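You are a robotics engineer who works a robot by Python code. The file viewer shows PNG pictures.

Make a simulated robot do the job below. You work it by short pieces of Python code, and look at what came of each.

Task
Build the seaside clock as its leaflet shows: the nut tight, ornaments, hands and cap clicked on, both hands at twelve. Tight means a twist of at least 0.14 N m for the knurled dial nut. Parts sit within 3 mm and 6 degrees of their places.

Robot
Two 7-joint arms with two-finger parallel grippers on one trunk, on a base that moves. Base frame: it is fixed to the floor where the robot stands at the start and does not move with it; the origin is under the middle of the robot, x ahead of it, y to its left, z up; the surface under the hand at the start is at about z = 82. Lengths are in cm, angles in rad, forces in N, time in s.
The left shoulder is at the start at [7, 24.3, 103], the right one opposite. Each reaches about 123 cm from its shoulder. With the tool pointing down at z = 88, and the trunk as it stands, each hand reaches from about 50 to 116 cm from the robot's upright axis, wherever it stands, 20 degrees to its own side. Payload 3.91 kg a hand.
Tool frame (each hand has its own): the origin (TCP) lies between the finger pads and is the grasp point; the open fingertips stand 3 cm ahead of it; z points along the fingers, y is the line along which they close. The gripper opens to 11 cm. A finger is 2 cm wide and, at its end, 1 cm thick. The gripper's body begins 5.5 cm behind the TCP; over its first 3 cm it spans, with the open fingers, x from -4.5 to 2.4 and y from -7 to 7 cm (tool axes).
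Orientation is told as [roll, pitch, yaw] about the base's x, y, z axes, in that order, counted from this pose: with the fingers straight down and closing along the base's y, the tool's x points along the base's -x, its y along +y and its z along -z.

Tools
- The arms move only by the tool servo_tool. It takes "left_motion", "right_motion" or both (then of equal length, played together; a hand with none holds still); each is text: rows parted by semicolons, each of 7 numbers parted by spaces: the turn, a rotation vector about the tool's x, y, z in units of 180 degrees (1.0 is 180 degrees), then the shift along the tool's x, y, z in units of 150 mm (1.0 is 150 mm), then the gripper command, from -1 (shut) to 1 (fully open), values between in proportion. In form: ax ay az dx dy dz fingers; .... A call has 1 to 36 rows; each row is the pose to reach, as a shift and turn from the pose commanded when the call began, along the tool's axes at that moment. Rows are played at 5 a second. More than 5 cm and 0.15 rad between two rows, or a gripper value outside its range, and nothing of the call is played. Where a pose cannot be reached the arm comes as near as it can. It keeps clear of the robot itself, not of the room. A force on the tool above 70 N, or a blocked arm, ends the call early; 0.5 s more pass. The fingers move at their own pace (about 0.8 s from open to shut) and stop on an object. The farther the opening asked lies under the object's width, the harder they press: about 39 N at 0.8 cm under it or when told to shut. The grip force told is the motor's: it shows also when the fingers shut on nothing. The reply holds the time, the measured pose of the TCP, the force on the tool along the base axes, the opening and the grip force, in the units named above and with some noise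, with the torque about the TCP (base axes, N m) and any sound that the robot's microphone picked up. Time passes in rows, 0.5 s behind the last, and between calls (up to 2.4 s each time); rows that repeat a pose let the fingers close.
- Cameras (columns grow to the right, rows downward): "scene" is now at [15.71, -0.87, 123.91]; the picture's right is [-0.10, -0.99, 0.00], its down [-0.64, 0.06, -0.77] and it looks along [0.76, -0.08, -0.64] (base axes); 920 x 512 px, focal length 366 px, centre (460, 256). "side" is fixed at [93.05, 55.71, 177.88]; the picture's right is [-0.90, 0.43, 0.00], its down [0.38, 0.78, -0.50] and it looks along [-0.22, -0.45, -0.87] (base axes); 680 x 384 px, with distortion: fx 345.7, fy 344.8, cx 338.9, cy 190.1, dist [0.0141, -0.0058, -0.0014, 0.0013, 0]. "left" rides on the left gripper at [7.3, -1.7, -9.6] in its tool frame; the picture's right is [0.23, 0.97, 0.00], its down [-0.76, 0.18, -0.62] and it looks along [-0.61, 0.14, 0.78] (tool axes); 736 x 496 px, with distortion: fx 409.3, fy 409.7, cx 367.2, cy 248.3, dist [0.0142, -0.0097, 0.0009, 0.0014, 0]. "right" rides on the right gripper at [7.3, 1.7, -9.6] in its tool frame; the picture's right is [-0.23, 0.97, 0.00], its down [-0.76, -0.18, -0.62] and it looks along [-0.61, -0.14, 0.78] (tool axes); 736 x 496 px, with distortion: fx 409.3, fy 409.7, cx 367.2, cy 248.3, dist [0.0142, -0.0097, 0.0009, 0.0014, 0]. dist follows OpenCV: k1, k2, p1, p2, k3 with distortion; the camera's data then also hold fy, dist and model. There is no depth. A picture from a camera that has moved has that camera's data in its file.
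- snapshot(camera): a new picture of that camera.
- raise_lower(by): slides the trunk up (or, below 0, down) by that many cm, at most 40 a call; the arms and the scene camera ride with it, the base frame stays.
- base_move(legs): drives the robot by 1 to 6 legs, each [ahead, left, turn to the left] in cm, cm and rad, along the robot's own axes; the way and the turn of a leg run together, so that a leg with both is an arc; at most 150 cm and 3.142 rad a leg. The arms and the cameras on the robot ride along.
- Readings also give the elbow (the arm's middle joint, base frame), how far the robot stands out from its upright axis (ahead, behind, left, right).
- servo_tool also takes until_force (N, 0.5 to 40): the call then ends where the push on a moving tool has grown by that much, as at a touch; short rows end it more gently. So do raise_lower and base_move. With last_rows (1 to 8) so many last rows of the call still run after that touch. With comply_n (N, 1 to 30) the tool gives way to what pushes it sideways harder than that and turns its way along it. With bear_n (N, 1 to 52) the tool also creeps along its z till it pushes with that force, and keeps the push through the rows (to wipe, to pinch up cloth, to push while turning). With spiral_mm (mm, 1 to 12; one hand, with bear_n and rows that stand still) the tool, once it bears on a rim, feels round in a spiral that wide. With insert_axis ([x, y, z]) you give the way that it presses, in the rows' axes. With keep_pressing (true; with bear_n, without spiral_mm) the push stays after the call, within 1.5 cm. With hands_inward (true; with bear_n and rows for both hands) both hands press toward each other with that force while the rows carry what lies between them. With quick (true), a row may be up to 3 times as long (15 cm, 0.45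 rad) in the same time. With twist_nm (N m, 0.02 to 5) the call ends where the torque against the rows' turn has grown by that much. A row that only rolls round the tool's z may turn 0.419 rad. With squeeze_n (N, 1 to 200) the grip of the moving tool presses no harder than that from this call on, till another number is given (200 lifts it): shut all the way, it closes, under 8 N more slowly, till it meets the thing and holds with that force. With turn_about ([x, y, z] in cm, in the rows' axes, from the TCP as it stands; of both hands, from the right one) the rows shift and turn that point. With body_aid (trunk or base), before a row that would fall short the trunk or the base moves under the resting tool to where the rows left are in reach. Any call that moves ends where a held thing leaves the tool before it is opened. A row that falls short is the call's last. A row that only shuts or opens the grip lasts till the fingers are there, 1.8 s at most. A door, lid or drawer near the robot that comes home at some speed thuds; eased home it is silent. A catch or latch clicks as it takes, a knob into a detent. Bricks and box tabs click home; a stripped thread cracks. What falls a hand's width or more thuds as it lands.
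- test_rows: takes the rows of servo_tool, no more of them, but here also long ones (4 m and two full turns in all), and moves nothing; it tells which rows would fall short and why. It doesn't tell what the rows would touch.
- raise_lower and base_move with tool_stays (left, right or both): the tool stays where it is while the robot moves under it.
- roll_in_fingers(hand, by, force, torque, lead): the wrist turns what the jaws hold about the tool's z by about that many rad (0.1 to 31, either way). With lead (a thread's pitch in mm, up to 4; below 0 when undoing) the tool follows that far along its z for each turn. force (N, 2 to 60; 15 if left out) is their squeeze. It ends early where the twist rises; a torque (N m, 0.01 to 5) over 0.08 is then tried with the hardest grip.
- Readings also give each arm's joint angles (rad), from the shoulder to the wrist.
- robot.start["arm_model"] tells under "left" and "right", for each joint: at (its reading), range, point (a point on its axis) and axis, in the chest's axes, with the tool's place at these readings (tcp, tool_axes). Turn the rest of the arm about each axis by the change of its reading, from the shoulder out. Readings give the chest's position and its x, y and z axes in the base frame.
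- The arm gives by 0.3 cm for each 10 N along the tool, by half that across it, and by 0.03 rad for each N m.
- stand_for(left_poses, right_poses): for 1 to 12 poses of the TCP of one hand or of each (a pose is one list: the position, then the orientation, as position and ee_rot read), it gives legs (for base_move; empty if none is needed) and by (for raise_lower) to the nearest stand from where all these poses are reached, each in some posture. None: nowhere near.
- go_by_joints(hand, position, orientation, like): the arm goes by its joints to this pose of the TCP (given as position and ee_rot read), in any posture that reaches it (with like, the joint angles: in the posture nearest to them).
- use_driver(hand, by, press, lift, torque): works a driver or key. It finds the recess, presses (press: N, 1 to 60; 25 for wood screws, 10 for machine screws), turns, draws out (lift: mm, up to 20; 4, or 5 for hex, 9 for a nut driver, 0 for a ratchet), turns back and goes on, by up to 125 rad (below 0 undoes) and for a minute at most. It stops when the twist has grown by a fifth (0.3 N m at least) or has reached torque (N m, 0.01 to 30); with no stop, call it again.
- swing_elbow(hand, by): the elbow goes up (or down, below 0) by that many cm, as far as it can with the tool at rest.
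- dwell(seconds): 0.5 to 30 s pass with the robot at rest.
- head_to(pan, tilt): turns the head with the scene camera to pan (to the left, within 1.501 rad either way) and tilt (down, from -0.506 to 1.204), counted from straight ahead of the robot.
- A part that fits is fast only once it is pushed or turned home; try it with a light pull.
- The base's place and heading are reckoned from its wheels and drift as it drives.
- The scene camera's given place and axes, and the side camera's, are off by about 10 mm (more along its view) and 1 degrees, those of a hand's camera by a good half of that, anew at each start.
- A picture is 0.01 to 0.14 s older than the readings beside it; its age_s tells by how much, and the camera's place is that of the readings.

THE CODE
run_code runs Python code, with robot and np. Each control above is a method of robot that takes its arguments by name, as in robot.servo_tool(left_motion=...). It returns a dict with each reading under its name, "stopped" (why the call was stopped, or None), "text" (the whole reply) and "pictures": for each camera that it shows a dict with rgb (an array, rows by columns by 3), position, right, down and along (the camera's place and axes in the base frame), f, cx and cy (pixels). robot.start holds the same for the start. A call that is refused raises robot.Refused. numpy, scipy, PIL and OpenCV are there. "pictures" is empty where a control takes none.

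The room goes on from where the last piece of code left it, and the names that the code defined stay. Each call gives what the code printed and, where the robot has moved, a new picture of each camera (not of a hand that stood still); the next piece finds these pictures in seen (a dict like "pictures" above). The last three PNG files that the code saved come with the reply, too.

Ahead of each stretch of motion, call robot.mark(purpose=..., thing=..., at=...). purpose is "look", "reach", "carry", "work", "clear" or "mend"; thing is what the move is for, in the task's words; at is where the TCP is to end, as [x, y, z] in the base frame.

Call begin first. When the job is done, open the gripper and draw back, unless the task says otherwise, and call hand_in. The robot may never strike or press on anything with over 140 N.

Request:
begin()

```text
The code runs in /workdir/runs/start0.
time_s: 0.0
left_position: [60.68, 31.64, 113.47]
left_ee_rot: [-0.001, 0.003, -0.001]
left_ft_force: [-0.1, 0.1, 0.6]
left_ft_torque: [0.0, -0.01, 0.02]
left_grip_width: 11.0
left_gripper_force: 0.1
left_joint angles: [1.773, 1.049, -1.183, 2.035, 1.934, -2.012, 1.087]
left_elbow: [35.86, 69.63, 110.35]
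right_position: [61.66, -17.54, 111.07]
right_ee_rot: [-0.003, 0.002, -0.001]
right_ft_force: [0.9, 0.1, 0.7]
right_ft_torque: [0.0, 0.0, 0.01]
right_grip_width: 11.02
right_gripper_force: 0.1
right_joint angles: [1.66, 0.792, -1.096, 2.046, -1.253, 2.011, -1.801]
right_elbow: [46.84, -60.47, 108.24]
trunk travel left (down, up): [-47.5, 46.5]
robot x, y, heading: [-0.11, 0.12, -0.001]
stands out: [67.2, 27.0, 78.7, 69.6]
chest position: [0.91, 0.01, 102.86]
chest axes: [[1.0, 0.0, -0.0086], [0.0, 1.0, -0.0009], [0.0086, 0.0009, 1.0]]
head pan, tilt: [-0.101, 0.691]
at 0 s; pictures: scene, right, left, side
```

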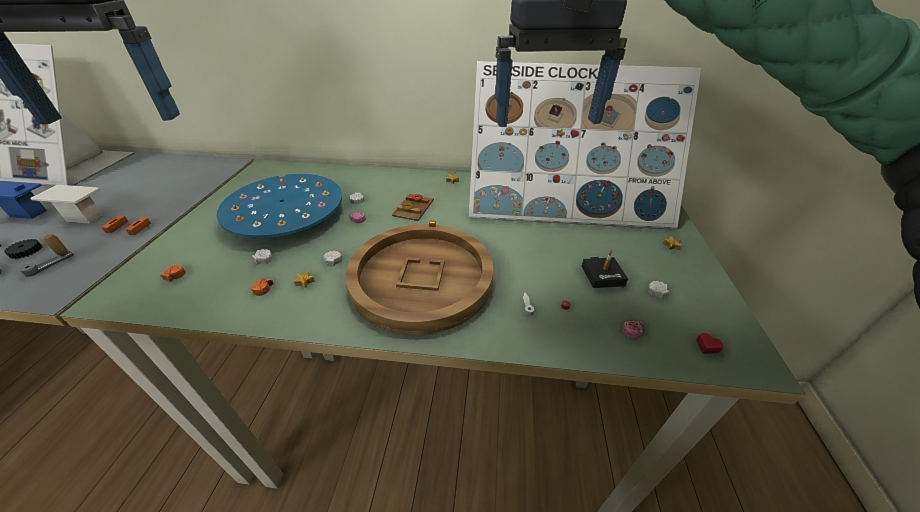

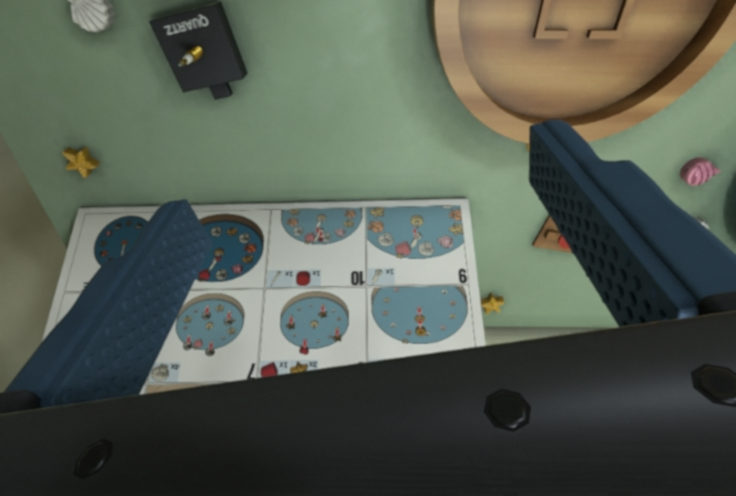

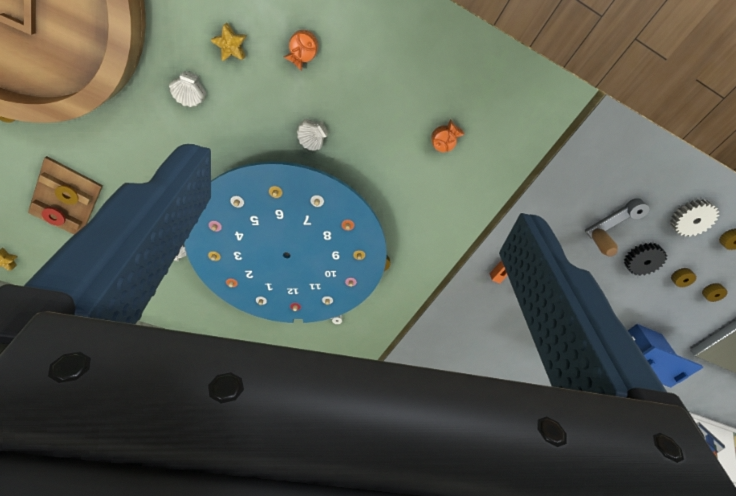

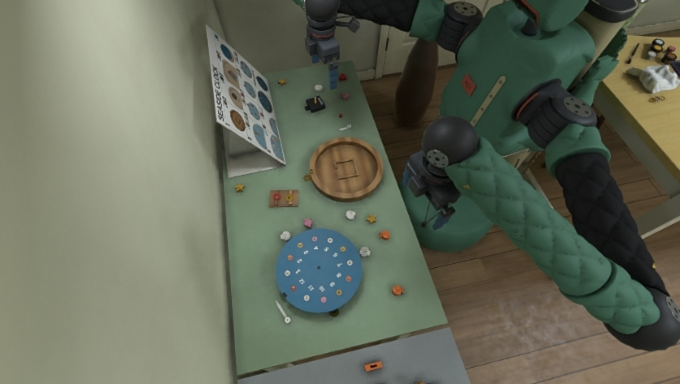

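```python
from PIL import Image
import cv2
print(robot.start.keys())
P=robot.start['pictures']
for k,v in P.items():
    print(k,{a:b for a,b in v.items() if a!='rgb'})
def crop(p,x0,y0,x1,y1,s,name,rot=0):
    im=Image.fromarray(p['rgb'] if isinstance(p,dict) else p).crop((x0,y0,x1,y1))
    im=im.resize((int(im.width*s),int(im.height*s)),Image.BICUBIC)
    if rot: im=im.rotate(rot,expand=True)
    im.save(name)
crop(P['scene'],460,50,710,235,5,'a.png')
crop(P['right'],30,180,500,400,3,'b.png',180)
crop(P['scene'],140,150,520,350,3.5,'c.png')
print(robot.start['arm_model'])
```

```text
dict_keys(['stopped', 'text', 'time_s', 'left_position', 'left_ee_rot', 'left_ft_force', 'left_ft_torque', 'left_grip_width', 'left_gripper_force', 'left_joint angles', 'left_elbow', 'right_position', 'right_ee_rot', 'right_ft_force', 'right_ft_torque', 'right_grip_width', 'right_gripper_force', 'right_joint angles', 'right_elbow', 'trunk travel left (down, up)', 'robot x, y, heading', 'stands out', 'chest position', 'chest axes', 'head pan, tilt', 'pictures', 'arm_model'])
scene {'position': array([ 15.71,  -0.87, 123.91]), 'right': array([-0.1011, -0.9949,  0.0018]), 'down': array([-0.6406,  0.0637, -0.7652]), 'along': array([ 0.7612, -0.0785, -0.6438]), 'f': 365.6, 'cx': 460.0, 'cy': 256.0, 'age_s': 0.086}
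right {'position': array([ 54.37, -15.85, 120.72]), 'right': array([ 2.271e-01,  9.738e-01, -5.000e-04]), 'down': array([ 0.7617, -0.1773,  0.6232]), 'along': array([ 0.6068, -0.142 , -0.7821]), 'f': 409.3, 'cx': 367.2, 'cy': 248.3, 'fy': 409.7, 'dist': array([ 0.0142, -0.0097,  0.0009,  0.0014,  0.    ]), 'model': 'radial', 'age_s': 0.111}
left {'position': array([ 53.47,  30.08, 122.97]), 'right': array([-2.262e-01,  9.741e-01,  1.000e-04]), 'down': array([0.7618, 0.1769, 0.6232]), 'along': array([ 0.6071,  0.1411, -0.782 ]), 'f': 409.3, 'cx': 367.2, 'cy': 248.3, 'fy': 409.7, 'dist': array([ 0.0142, -0.0097,  0.0009,  0.0014,  0.    ]), 'model': 'radial', 'age_s': 0.086}
side {'position': array([ 93.05,  55.71, 177.88]), 'right': array([-0.9008,  0.4342,  0.    ]), 'down': array([ 0.3757,  0.7795, -0.5012]), 'along': array([-0.2176, -0.4515, -0.8653]), 'f': 345.7, 'cx': 338.9, 'cy': 190.1, 'fy': 344.8, 'dist': array([ 0.0141, -0.0058, -0.0014,  0.0013,  0.    ]), 'model': 'radial', 'age_s': 0.112}
{'left': {'at': [1.77291, 1.04982, -1.18386, 2.03558, 1.93452, -2.01149, 1.08751], 'range': [[-1.15192, 2.96706], [-0.40143, 2.56563], [-2.56563, 2.56563], [0.03491, 2.51327], [-2.86234, 2.86234], [-2.00713, 2.00713], [-3.00197, 3.00197]], 'point': [[6.11, 15.49, 0.14], [6.11, 24.16, 0.15], [14.01, 38.22, 1.85], [35.05, 69.34, 7.82], [44.45, 58.65, 15.97], [58.48, 31.45, 30.66], [58.57, 31.46, 25.16]], 'axis': [[0.0, -1.0, -0.0009], [-0.2093, -0.0009, 0.9779], [-0.4868, -0.8672, -0.105], [0.5138, -0.187, -0.8373], [-0.4134, 0.8012, -0.4327], [-0.8854, -0.4647, -0.0146], [-0.0161, -0.0008, 0.9999]], 'slides': [False, False, False, False, False, False, False], 'tcp': [58.79, 31.47, 11.66], 'tool_axes': [[-0.9999, 0.0001, -0.0161], [0.0001, 1.0, 0.0008], [0.0161, 0.0008, -0.9999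]]}, 'right': {'at': [1.66051, 0.79168, -1.09537, 2.04535, -1.25245, 2.01062, -1.8017], 'range': [[-1.15192, 2.96706], [-0.40143, 2.56563], [-2.56563, 2.56563], [0.03491, 2.51327], [-2.86234, 2.86234], [-2.00713, 2.00713], [-3.00197, 3.00197]], 'point': [[6.11, -15.68, 0.11], [6.11, -24.34, 0.1], [17.45, -35.89, 1.21], [46.1, -60.51, 5.73], [52.6, -47.73, 13.7], [59.41, -17.85, 28.28], [59.5, -17.84, 22.78]], 'axis': [[0.0, -1.0, -0.0009], [0.0983, 0.0009, -0.9952], [0.6993, -0.7116, 0.0684], [-0.4114, -0.3224, 0.8525], [0.2005, 0.8804, 0.4297], [-0.9732, 0.2293, -0.0158], [0.0163, 0.0006, -0.9999]], 'slides': [False, False, False, False, False, False, False], 'tcp': [59.72, -17.84, 9.28], 'tool_axes': [[-0.9999, 0.0005, -0.0163], [0.0005, 1.0, 0.0006], [0.0163, 0.0006, -0.9999]]}}
at 0 s; pictures: a.png, b.png, c.png
```

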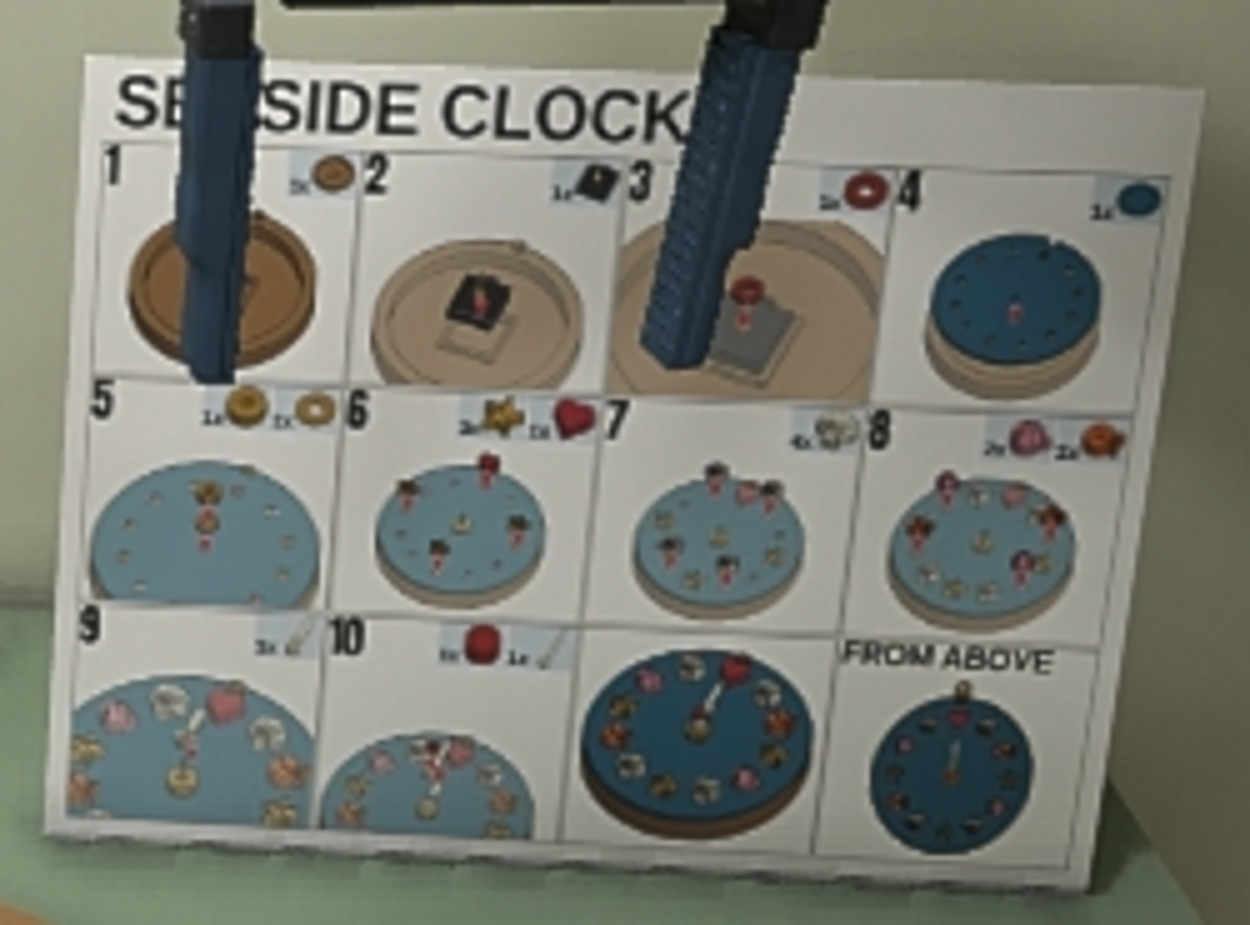

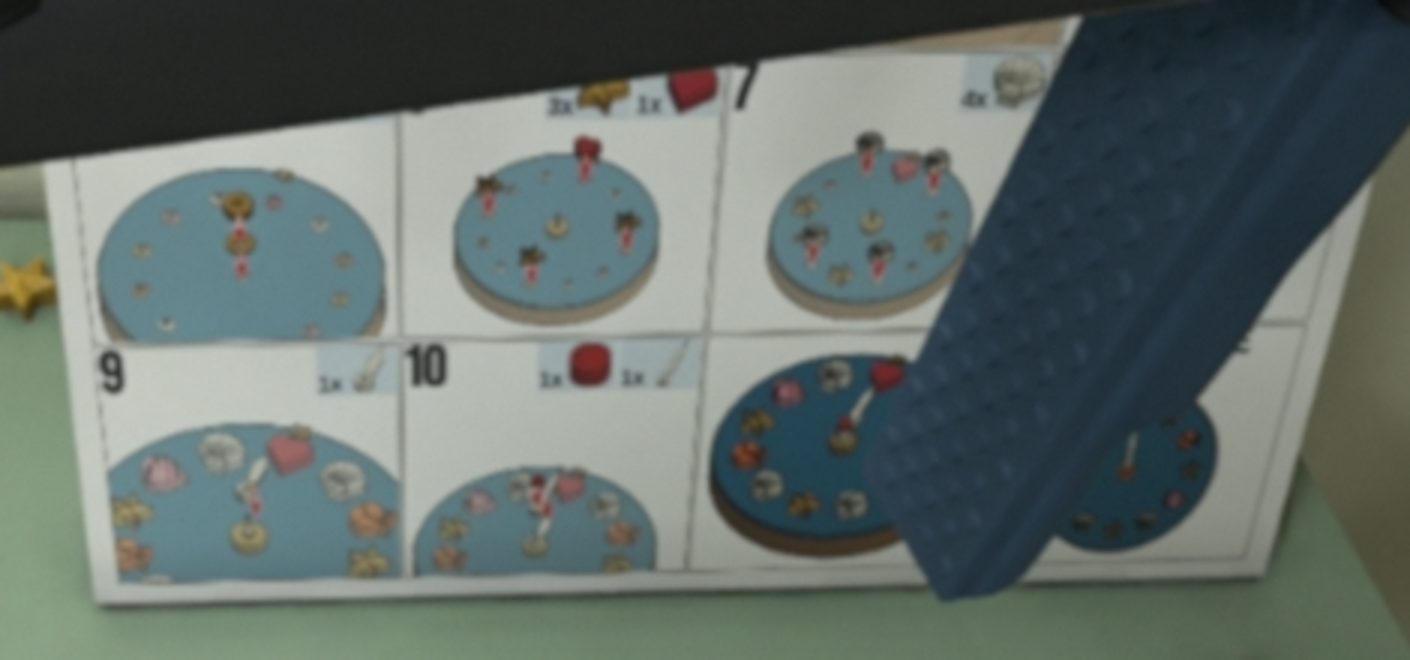

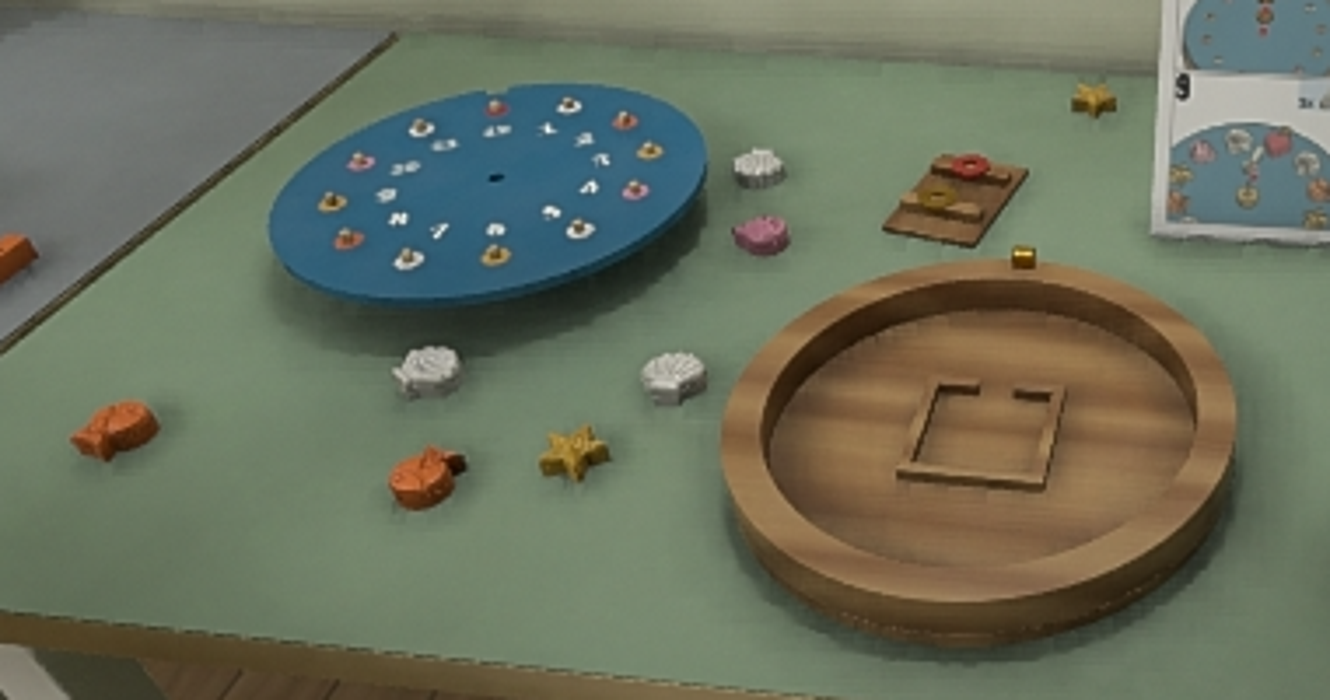

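```python
def avg(cam,n=6):
    ps=[robot.snapshot(camera=cam)['pictures'][cam] for i in range(n)]
    p=dict(ps[-1]); p['rgb']=np.clip(np.mean([q['rgb'].astype(float) for q in ps],0)+.5,0,255).astype(np.uint8)
    return p
A={c:avg(c) for c in ['scene','side','left','right']}
A0=A
crop(A['side'],210,50,440,340,4.5,'a.png')
crop(A['left'],0,0,480,340,3,'b.png')
crop(A['scene'],500,215,760,375,5,'c.png')
```

```text
at 0 s; pictures: a.png, b.png, c.png
```

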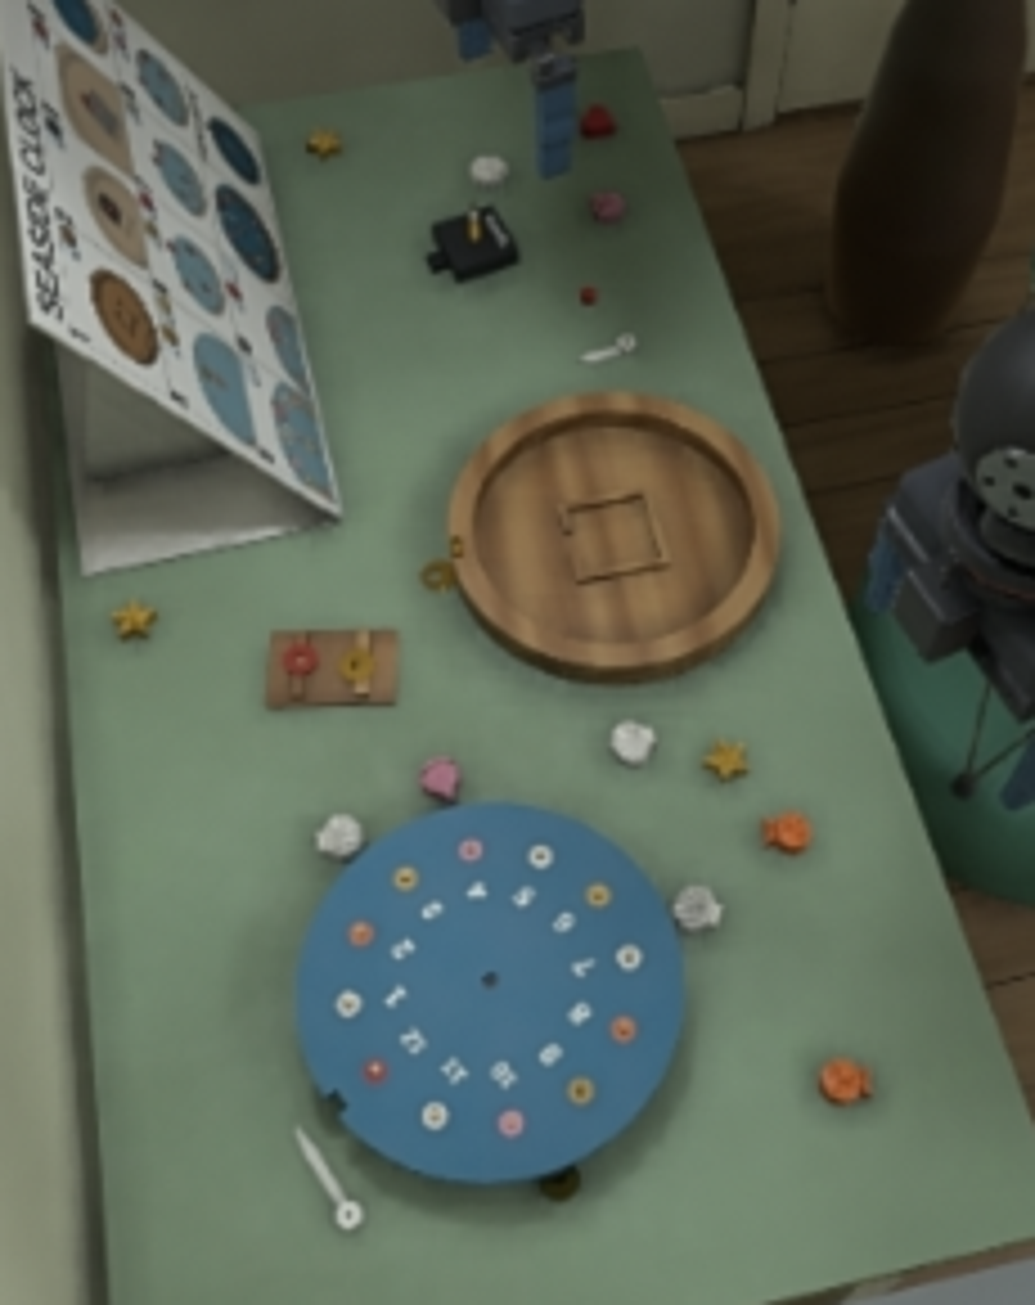

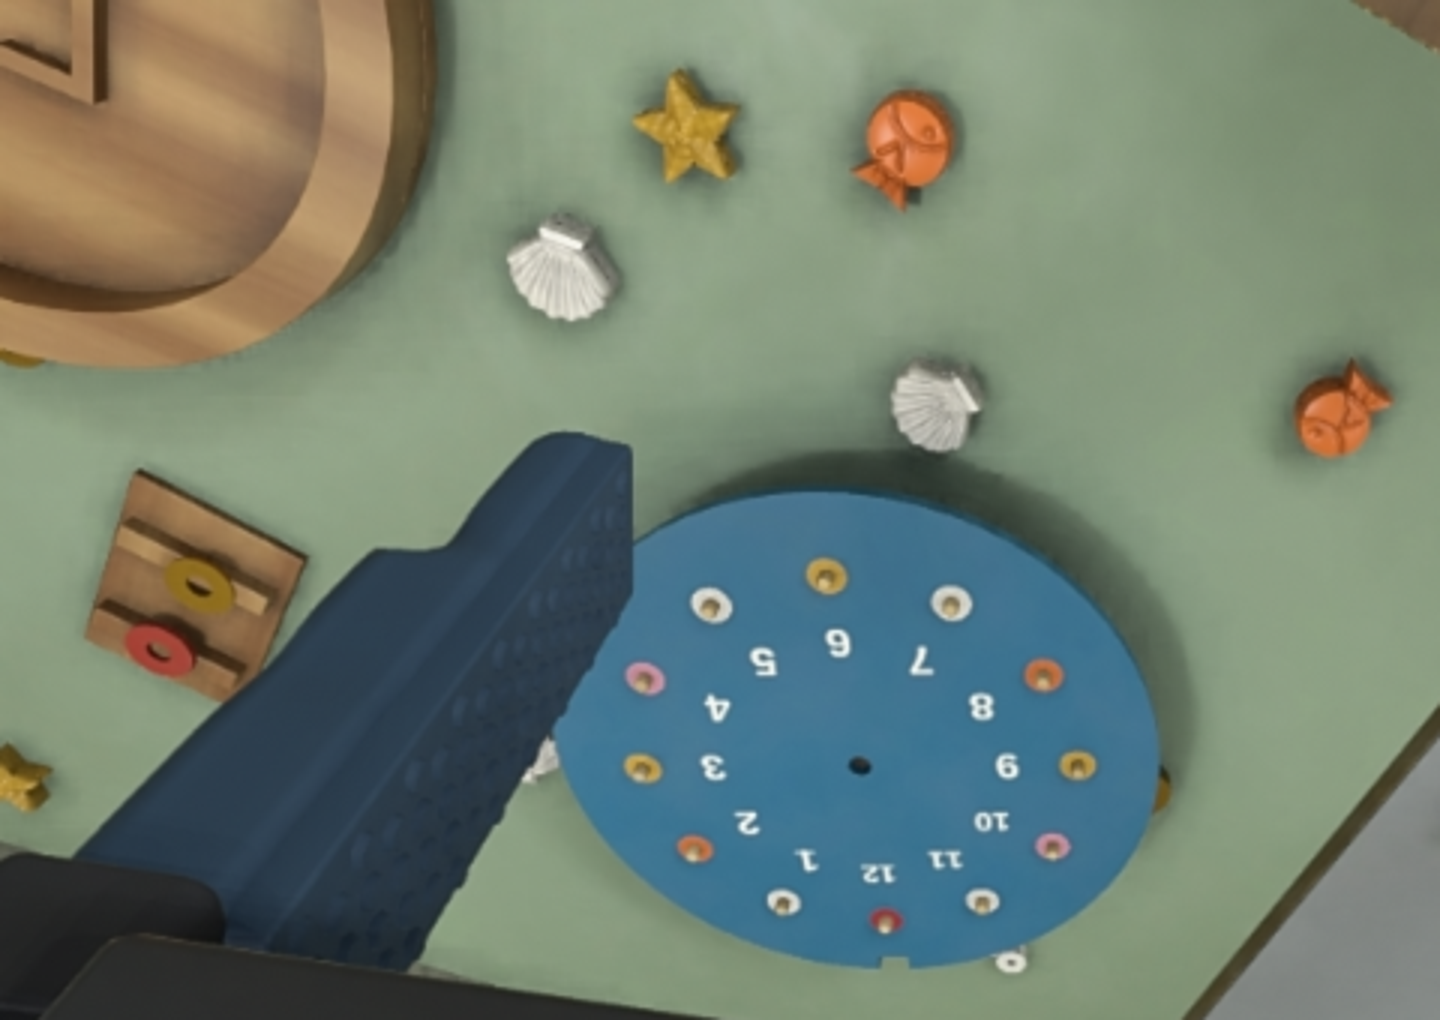

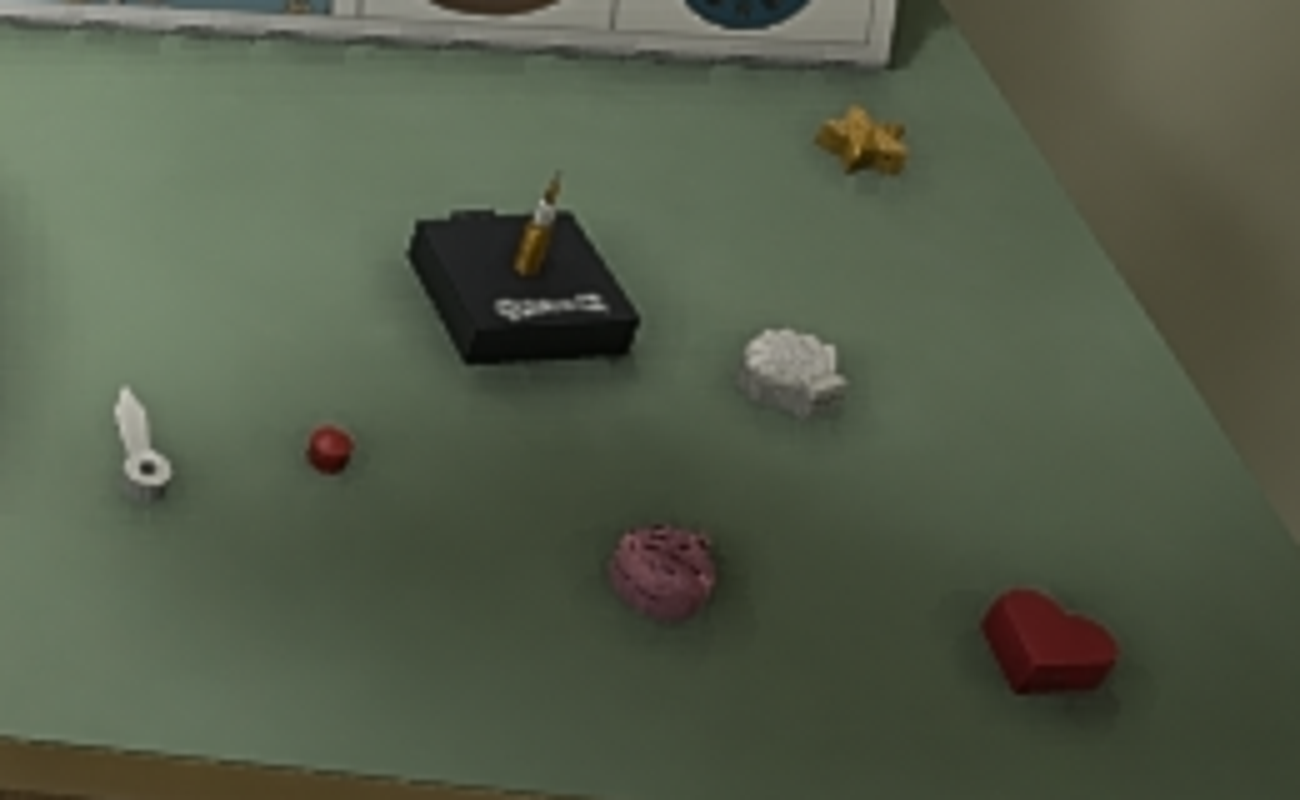

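```python
from scipy.spatial.transform import Rotation as Rot
from scipy.optimize import least_squares
np.set_printoptions(precision=3,suppress=True,linewidth=150)
def Kof(p):
    return np.array([[p['f'],0,p['cx']],[0,p.get('fy',p['f']),p['cy']],[0,0,1.]]), np.array(p.get('dist',np.zeros(5)),float)
def Rof(p):
    R=np.array([p['right'],p['down'],p['along']]).T
    u,s,vt=np.linalg.svd(R); return u@vt
def proj(p,X):
    X=np.atleast_2d(np.array(X,float)); c=(X-p['position'])@Rof(p)
    K,d=Kof(p); x=c[:,0]/c[:,2]; y=c[:,1]/c[:,2]; r2=x*x+y*y
    k=1+d[0]*r2+d[1]*r2*r2+d[4]*r2**3
    xd=x*k+2*d[2]*x*y+d[3]*(r2+2*x*x); yd=y*k+d[2]*(r2+2*y*y)+2*d[3]*x*y
    return np.stack([K[0,0]*xd+K[0,2],K[1,1]*yd+K[1,2]],1)
def ray(p,uv):
    K,d=Kof(p); uv=np.array(uv,float).reshape(-1,1,2)
    n=cv2.undistortPoints(uv,K,d).reshape(-1,2)
    v=np.c_[n,np.ones(len(n))]@Rof(p).T
    return v/np.linalg.norm(v,axis=1,keepdims=True)
def onz(p,uv,z):
    v=ray(p,uv); t=(z-p['position'][2])/v[:,2]
    return (p['position']+v*t[:,None]).squeeze()
def tri(obs):
    M=np.zeros((3,3));b=np.zeros(3)
    for p,uv in obs:
        v=ray(p,uv)[0]; Q=np.eye(3)-np.outer(v,v); M+=Q; b+=Q@p['position']
    X=np.linalg.solve(M,b)
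    return X,[np.round(proj(p,X)[0]-uv,1) for p,uv in obs]
def uc(x,y,x0,y0,s): return np.array([x0+x/s-.5,y0+y/s-.5])
sc=lambda x,y:uc(x,y,140,150,3.5); sd=lambda x,y:uc(x,y,210,50,4.5); lf=lambda x,y:uc(x,y,0,0,3); sc2=lambda x,y:uc(x,y,500,215,5)
S,D,L,Rr=A['scene'],A['side'],A['left'],A['right']
print('hole',tri([(S,sc(496,178)),(D,sd(490,979)),(L,lf(860,765))]))
print('p6',tri([(S,sc(495,256)),(D,sd(598,896)),(L,lf(826,576))]))
print('p12',tri([(S,sc(496,108)),(D,sd(375,1072)),(L,lf(885,920))]))
print('p3',tri([(S,sc(650,151)),(D,sd(405,879)),(L,lf(642,768))]))
print('p9',tri([(S,sc(332,203)),(D,sd(581,1091)),(L,lf(1077,765))]))
print('star',tri([(S,sc(574,448)),(D,sd(727,759)),(L,lf(686,130))]))
print('fish',tri([(S,sc(123,420)),(D,sd(843,1080)),(L,lf(1333,422))]))
print('redw',tri([(S,sc(969,165)),(D,sd(300,660)),(L,lf(160,650))]))
print('brassw',tri([(S,sc(938,197)),(D,sd(357,665)),(L,lf(200,585))]))
print('rack corner',tri([(S,sc(884,231)),(D,sd(398,704)),(L,lf(307,557))]))
print('pocket corner',tri([(S,sc(935,380)),(D,sd(577,582)),(L,lf(106,100))]))
crop(Rr,0,0,736,260,2,'a.png')
crop(A['scene'],460,50,710,235,5,'b.png')
crop(A['scene'],200,160,400,270,7,'c.png')
```

```text
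hole (array([85.057, 27.921, 84.948]), [array([ 6. , -6.1]), array([2.8, 2.8]), array([ 3.1, -6.3])])
p6 (array([76.806, 25.854, 84.829]), [array([ 6.5, -6.2]), array([2.4, 2.5]), array([ 3.7, -6.8])])
p12 (array([93.46 , 30.065, 85.131]), [array([ 5.6, -5.6]), array([2.8, 2.5]), array([ 3.8, -5.5])])
p3 (array([87.304, 19.578, 84.921]), [array([ 5.2, -5.7]), array([2.3, 2.5]), array([ 3.7, -5.4])])
p9 (array([82.98 , 36.331, 85.009]), [array([ 6.9, -6.1]), array([2.8, 2.6]), array([ 3.7, -6.8])])
star (array([64.132, 19.81 , 81.704]), [array([ 6.8, -6.3]), array([2.1, 2.4]), array([ 2.7, -8.1])])
fish (array([68.123, 42.018, 82.088]), [array([ 8.6, -6.8]), array([2.6, 2.7]), array([ 3.5, -9.5])])
redw (array([87.678,  0.526, 82.591]), [array([ 4.3, -5.4]), array([1.9, 2.6]), array([ 3.5, -4.6])])
brassw (array([84.26 ,  2.513, 82.433]), [array([ 4.3, -5.4]), array([1.7, 2.6]), array([ 2.9, -5. ])])
rack corner (array([82.78 ,  5.921, 81.208]), [array([ 4.1, -5.7]), array([1.5, 2.5]), array([ 2.6, -6.3])])
pocket corner (array([67.369,  2.655, 81.741]), [array([ 4.7, -5.4]), array([1.5, 2.6]), array([ 0.4, -6.6])])
at 0 s; pictures: a.png, b.png, c.png
```

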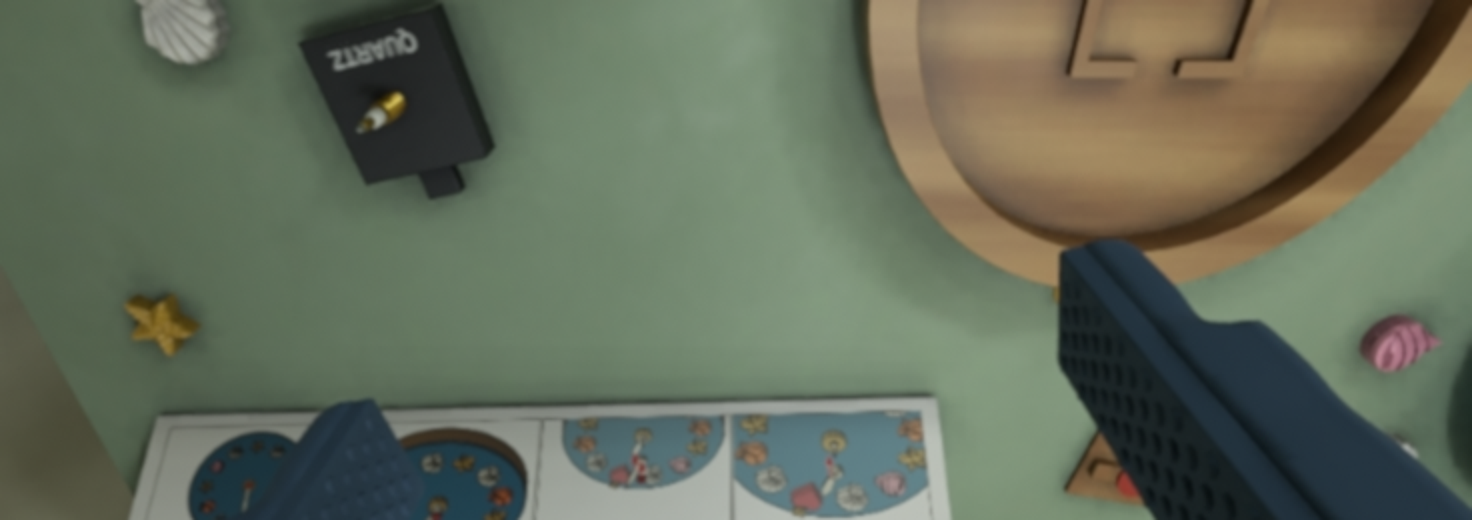

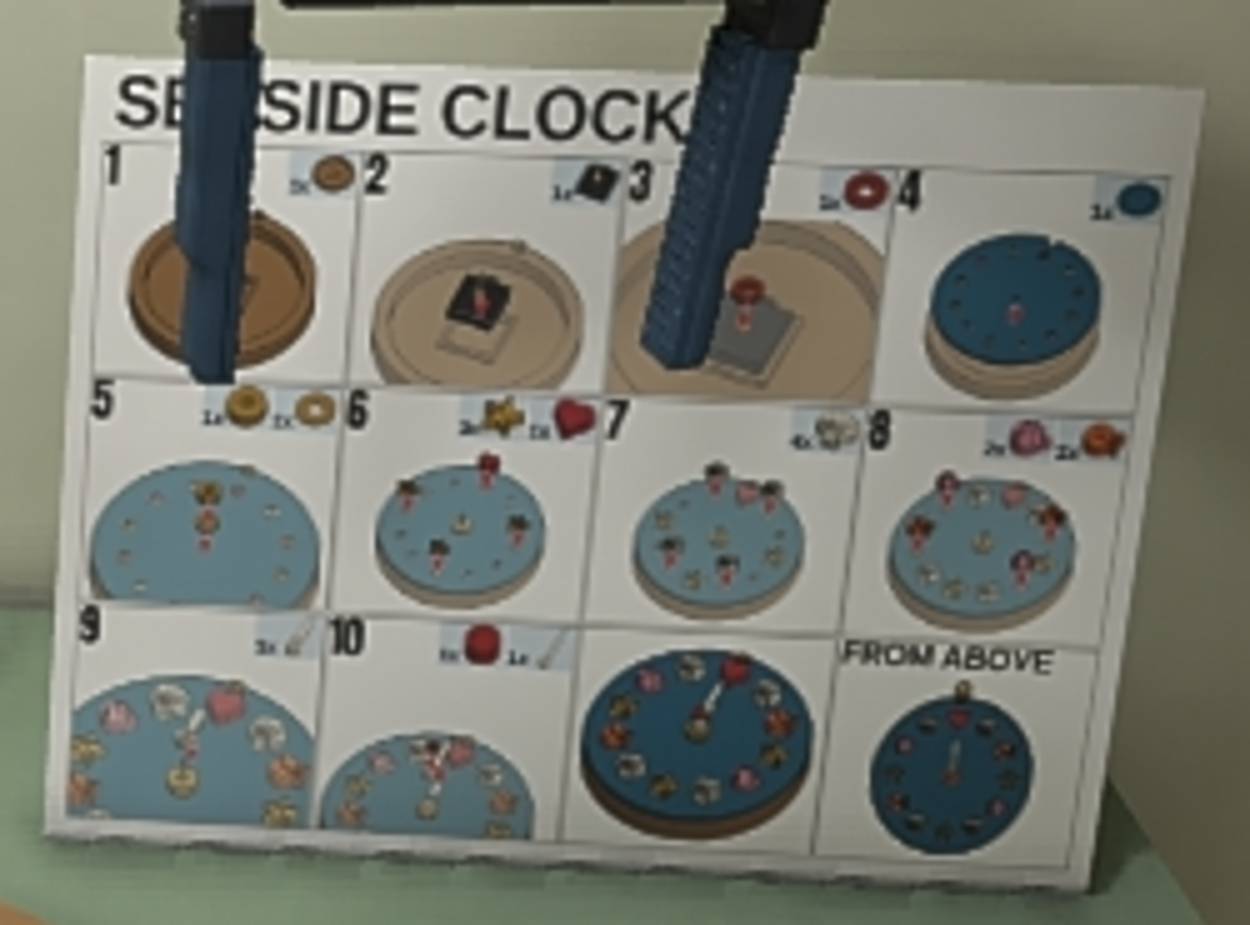

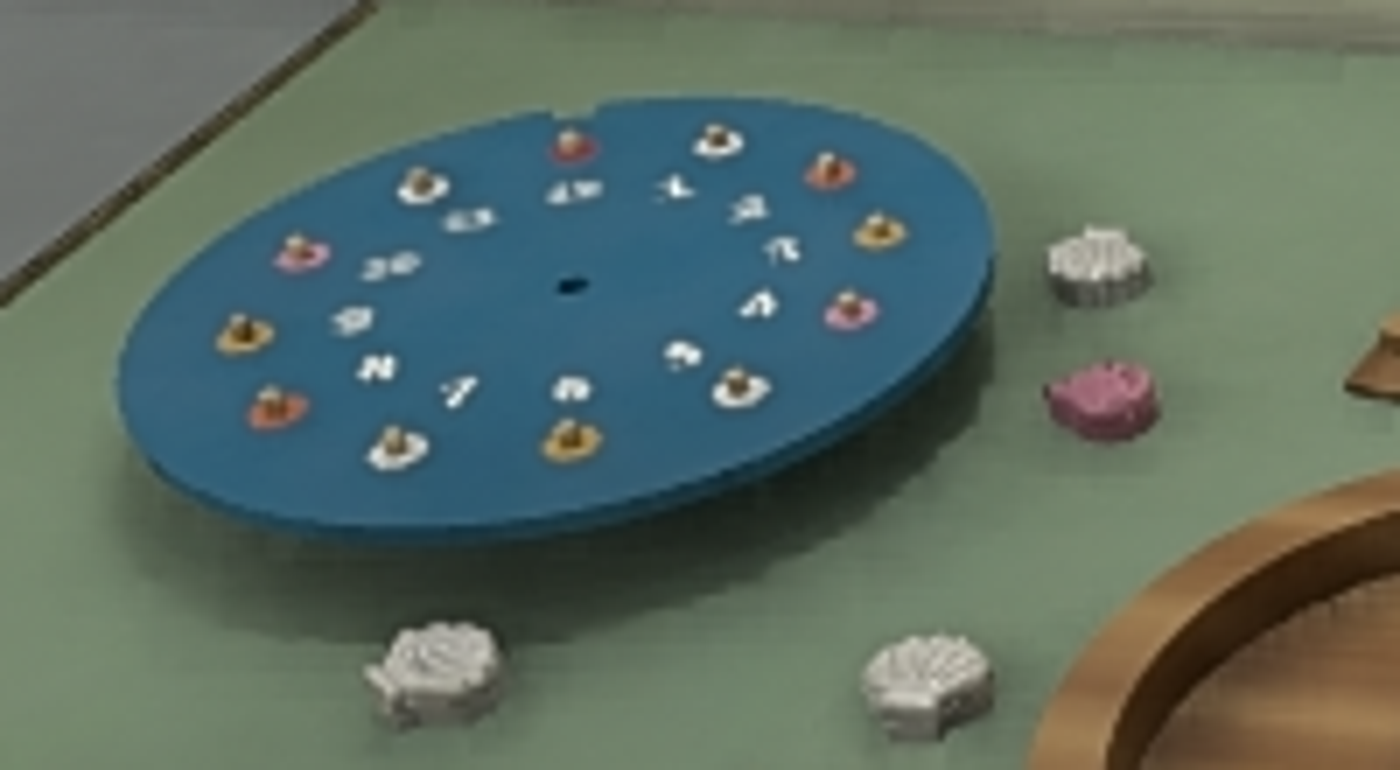

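```python
rt=lambda x,y:uc(x,y,0,0,2); sc3=lambda x,y:uc(x,y,460,50,5); sc4=lambda x,y:uc(x,y,200,160,7)
OB={
'hole':{'scene':sc4(572,286),'side':sd(490,979),'left':lf(860,765)},
'p6':{'scene':sc4(571,442),'side':sd(598,896),'left':lf(826,576)},
'p12':{'scene':sc4(573,148),'side':sd(375,1072),'left':lf(885,920)},
'p3':{'scene':sc4(880,232),'side':sd(405,879),'left':lf(642,768)},
'p9':{'scene':sc4(246,335),'side':sd(581,1091),'left':lf(1077,765)},
'star1':{'scene':sc(574,448),'side':sd(727,759),'left':lf(686,130)},
'fish1':{'scene':sc(123,418),'side':sd(843,1080),'left':lf(1333,422)},
'fish2':{'scene':sc(421,475),'side':sd(790,831),'left':lf(908,140)},
'shell1':{'scene':sc4(930,668),'side':sd(632,740),'left':lf(560,275)},
'redw':{'scene':sc(969,165),'side':sd(300,660),'left':lf(160,650)},
'brassw':{'scene':sc(938,197),'side':sd(357,665),'left':lf(200,585)},
'rackc':{'scene':sc(884,229),'side':sd(398,704),'left':lf(307,557)},
'rackc2':{'scene':sc(976,242),'side':sd(398,630),'left':lf(137,473),'right':rt(1102,432)},
'pocFL':{'scene':sc(935,380),'side':sd(577,582),'left':lf(94,100),'right':rt(1246,76)},
'pocFR':{'scene':sc(1066,387),'side':sd(560,511),'right':rt(1070,76)},
'pocNL':{'scene':sc(897,468),'side':sd(668,565)},
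'pocNR':{'scene':sc(1044,479),'side':sd(646,492)},
'star2':{'scene':sc2(863,135),'side':sd(324,142),'right':rt(160,324)},
'mvFL':{'scene':sc2(416,222),'side':sd(455,270),'right':rt(487,152)},
'mvNR':{'scene':sc2(640,317),'right':rt(301,43)},
'mvNL':{'scene':sc2(478,333),'right':rt(434,9)},
'mvFR':{'scene':sc2(571,212),'right':rt(367,184)},
'tip':{'scene':sc2(559,172),'right':rt(357,134)},
'leafL':{'scene':sc3(44,833),'side':sd(341,516),'right':rt(935,398)},
'leafR':{'scene':sc3(1088,889),'right':rt(160,416)},
'leafTL':{'scene':sc3(85,56),'side':sd(30,322)},
'pink1':{'scene':sc4(1104,390),'side':sd(441,775),'right':rt(1398,346)},
'star3':{'scene':sc(1093,95),'side':sd(134,619),'right':np.array([493,305.])},
'heart':{'scene':sc2(1052,630),'side':sd(597,118)},
'pink2':{'scene':sc2(664,560),'side':sd(607,204)},
'shell2':{'scene':sc2(793,360),'side':sd(488,167)},
'hourhub':{'scene':sc2(148,468),'side':sd(626,343)},
}
del OB['rackc2']['right']
cams=['scene','side','left','right']; names=list(OB)
def adj(p,d):
    q=dict(p); R=Rot.from_rotvec(d[3:]).as_matrix()@Rof(p)
    q['position']=p['position']+d[:3]; q['right'],q['down'],q['along']=R.T; return q
X0=np.array([tri([(A0[c],uv) for c,uv in OB[n].items()])[0] for n in names])
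def res(x):
    C={c:adj(A0[c],x[6*i:6*i+6]) for i,c in enumerate(cams)}; X=x[24:].reshape(-1,3); r=[]
    for n,Xi in zip(names,X):
        for c,uv in OB[n].items(): r+=list((proj(C[c],Xi)[0]-uv)/0.5)
    for i,c in enumerate(cams):
        s=1 if i<2 else .55
        r+=list(x[6*i:6*i+3]/(.7*s))+list(x[6*i+3:6*i+6]/(.012*s))
    z=dict(zip(names,X[:,2]))
    for g in (['hole','p6','p12','p3','p9'],['star1','star2','star3'],['fish1','fish2'],['pocFL','pocFR','pocNL','pocNR'],['mvFL','mvNR','mvNL','mvFR'],['leafL','leafR'],['pink1','pink2'],['shell1','shell2']):
        m=np.mean([z[k] for k in g]); r+=[(z[k]-m)/.05 for k in g]
    return np.array(r)
s=least_squares(res,np.r_[np.zeros(24),X0.ravel()],loss='soft_l1')
print(s.x[:24].reshape(4,6)); C0={c:adj(A0[c],s.x[6*i:6*i+6]) for i,c in enumerate(cams)}
W0=dict(zip(names,s.x[24:].reshape(-1,3)))
for n in names: print(n,W0[n],[np.round(proj(C0[c],W0[n])[0]-uv,1) for c,uv in OB[n].items()])
```

```text
[[ 0.558 -0.059  0.825 -0.009 -0.002 -0.017]
 [ 0.     0.066  0.256  0.001  0.007 -0.006]
 [-0.787 -0.05   0.125 -0.009  0.009 -0.002]
 [ 0.257  0.048 -0.88  -0.003  0.     0.002]]
hole [84.552 27.244 85.329] [array([ 0.1, -0.3]), array([0.3, 0.3]), array([-0. , -0.1])]
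p6 [76.257 25.201 85.336] [array([ 0.4, -0.1]), array([ 0. , -0.2]), array([ 0.2, -0. ])]
p12 [93.036 29.272 85.332] [array([ 0.2, -0.2]), array([-0. , -0.2]), array([ 0.2, -0. ])]
p3 [86.697 18.856 85.332] [array([ 0.2, -0. ]), array([ 0.1, -0.2]), array([0.1, 0. ])]
p9 [82.586 35.616 85.335] [array([0.1, 0.1]), array([-0.1, -0.1]), array([0.1, 0. ])]
star1 [63.509 19.348 82.589] [array([-0. , -0.1]), array([ 0.1, -0.1]), array([-0.,  0.])]
fish1 [67.802 41.365 82.711] [array([-0.2,  0.2]), array([-0.6, -0.1]), array([-0.,  0.])]
fish2 [62.249 25.911 82.704] [array([ 0.1, -0. ]), array([ 0.5, -0. ]), array([-0. ,  0.1])]
shell1 [68.758 15.467 82.695] [array([-0.5,  0.4]), array([0.1, 0.4]), array([-0.4,  0.1])]
redw [86.841 -0.109 83.197] [array([ 0.2, -0.2]), array([0.1, 0.1]), array([ 0.1, -0. ])]
brassw [83.473  1.92  83.034] [array([-0.1, -0. ]), array([-0.1,  0.2]), array([-0.1, -0.1])]
rackc [82.122  5.332 81.839] [array([-0.4, -0. ]), array([-0.6,  0.3]), array([-0.2, -0.2])]
rackc2 [79.77  -0.06  81.999] [array([-0.7,  0.4]), array([-0.4,  0.3]), array([-0.3,  0. ])]
pocFL [66.471  2.446 83.079] [array([-1.5, -1.1]), array([ 0.4, -0.1]), array([ 0.2, -0. ]), array([-0.6, -0.1])]
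pocFR [64.9   -4.374 83.049] [array([0.4, 0.1]), array([-0.6, -1.6]), array([0.3, 0. ])]
pocNL [59.998  3.989 83.058] [array([-0. , -0.1]), array([ 0.1, -0. ])]
pocNR [58.505 -2.719 83.06 ] [array([-0.2,  0.1]), array([-0.4, -0.5])]
star2 [ 66.373 -48.081  82.589] [array([ 0.2, -0.1]), array([ 0.1, -0.3]), array([ 0.2, -0. ])]
mvFL [ 62.244 -28.571  83.362] [array([0.4, 0.3]), array([0.7, 0. ]), array([0.1, 0.2])]
mvNR [ 56.749 -34.068  83.366] [array([-0.1,  0.4]), array([-0.1,  0.1])]
mvNL [ 56.848 -28.434  83.337] [array([-0.6, -0.6]), array([-0.2, -0.1])]
mvFR [ 62.3   -34.243  83.353] [array([-0., -0.]), array([-0., -0.])]
tip [ 59.684 -31.586  87.491] [array([ 1. , -0.1]), array([ 0.2, -0. ])]
leafL [ 79.689 -10.73   82.053] [array([0.5, 0. ]), array([0.2, 0.8]), array([0.1, 0. ])]
leafR [ 71.368 -52.194  82.042] [array([-0.6, -0. ]), array([-0.2,  0. ])]
leafTL [ 94.555 -13.599 108.245] [array([-0.1,  0.1]), array([-0. , -0.1])]
pink1 [81.474 12.035 82.554] [array([1.1, 0.3]), array([0.1, 0.2]), array([0.2, 0.1])]
star3 [96.331 -8.793 82.604] [array([-0.2, -0. ]), array([-0.2,  0.1]), array([-0.1, -0.2])]
heart [ 43.874 -40.252  82.743] [array([-0.,  0.]), array([-0. , -0.1])]
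pink2 [ 47.629 -30.621  82.552] [array([ 0. , -0.1]), array([0.1, 0.1])]
shell2 [ 54.994 -38.758  82.698] [array([ 0.1, -0. ]), array([0. , 0.3])]
hourhub [ 52.993 -16.51   82.326] [array([ 0., -0.]), array([0.1, 0.1])]
at 0 s; pictures: none, as the robot has not moved
```

```python
def ortho(p,c,half,z,ppc=20,ang=0):
    # top view: up = +x (turned by ang), left = +y
    n=int(2*half*ppc); g=(np.arange(n)+.5)/ppc-half
    a,b=np.meshgrid(-g,-g)  # a: left coordinate, b: up coordinate
    ca,sa=np.cos(ang),np.sin(ang)
    X=np.stack([c[0]+b*ca-a*sa,c[1]+b*sa+a*ca,np.full_like(a,z)],-1).reshape(-1,3)
    uv=proj(p,X).reshape(n,n,2).astype(np.float32)
    return cv2.remap(p['rgb'],uv[...,0],uv[...,1],cv2.INTER_CUBIC)
def grid(im,half,ppc,step=1,col=(255,255,0),al=.35):
    o=im.copy(); n=im.shape[0]
    for k in np.arange(-int(half/step),int(half/step)+1):
        v=int(round(n/2+k*step*ppc-.5))
        cv2.line(o,(v,0),(v,n),col if k else (255,0,0),1); cv2.line(o,(0,v),(n,v),col if k else (255,0,0),1)
    return cv2.addWeighted(o,al,im,1-al,0)
def save(name,*ims,cols=None):
    cols=cols or len(ims); ims=list(ims)
    while len(ims)%cols: ims.append(np.zeros_like(ims[0]))
    Image.fromarray(np.vstack([np.hstack(ims[i:i+cols]) for i in range(0,len(ims),cols)])).save(name)
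def circ(im,r,ppc,col=(0,255,255),c=(0,0)):
    n=im.shape[0]; cv2.circle(im,(int((n/2-.5-c[1]*ppc)*16),int((n/2-.5-c[0]*ppc)*16)),int(r*ppc*16),col,1,cv2.LINE_AA,4); return im
cc=np.mean([W0[k] for k in ['pocFL','pocFR','pocNL','pocNR']],0); print(cc)
save('a.png',*[circ(grid(ortho(C0[c],W0['hole'],14,85.33,20),14,20),11.5,20) for c in ['scene','side','left']])
save('b.png',*[circ(grid(ortho(C0[c],cc,15,84.5,20),15,20),11.5,20) for c in cams],cols=2)
save('c.png',grid(ortho(C0['side'],[72,0],55,82.2,12),55,12,5))
```

```text
[62.469 -0.164 83.062]
at 0 s; pictures: a.png, b.png, c.png
```

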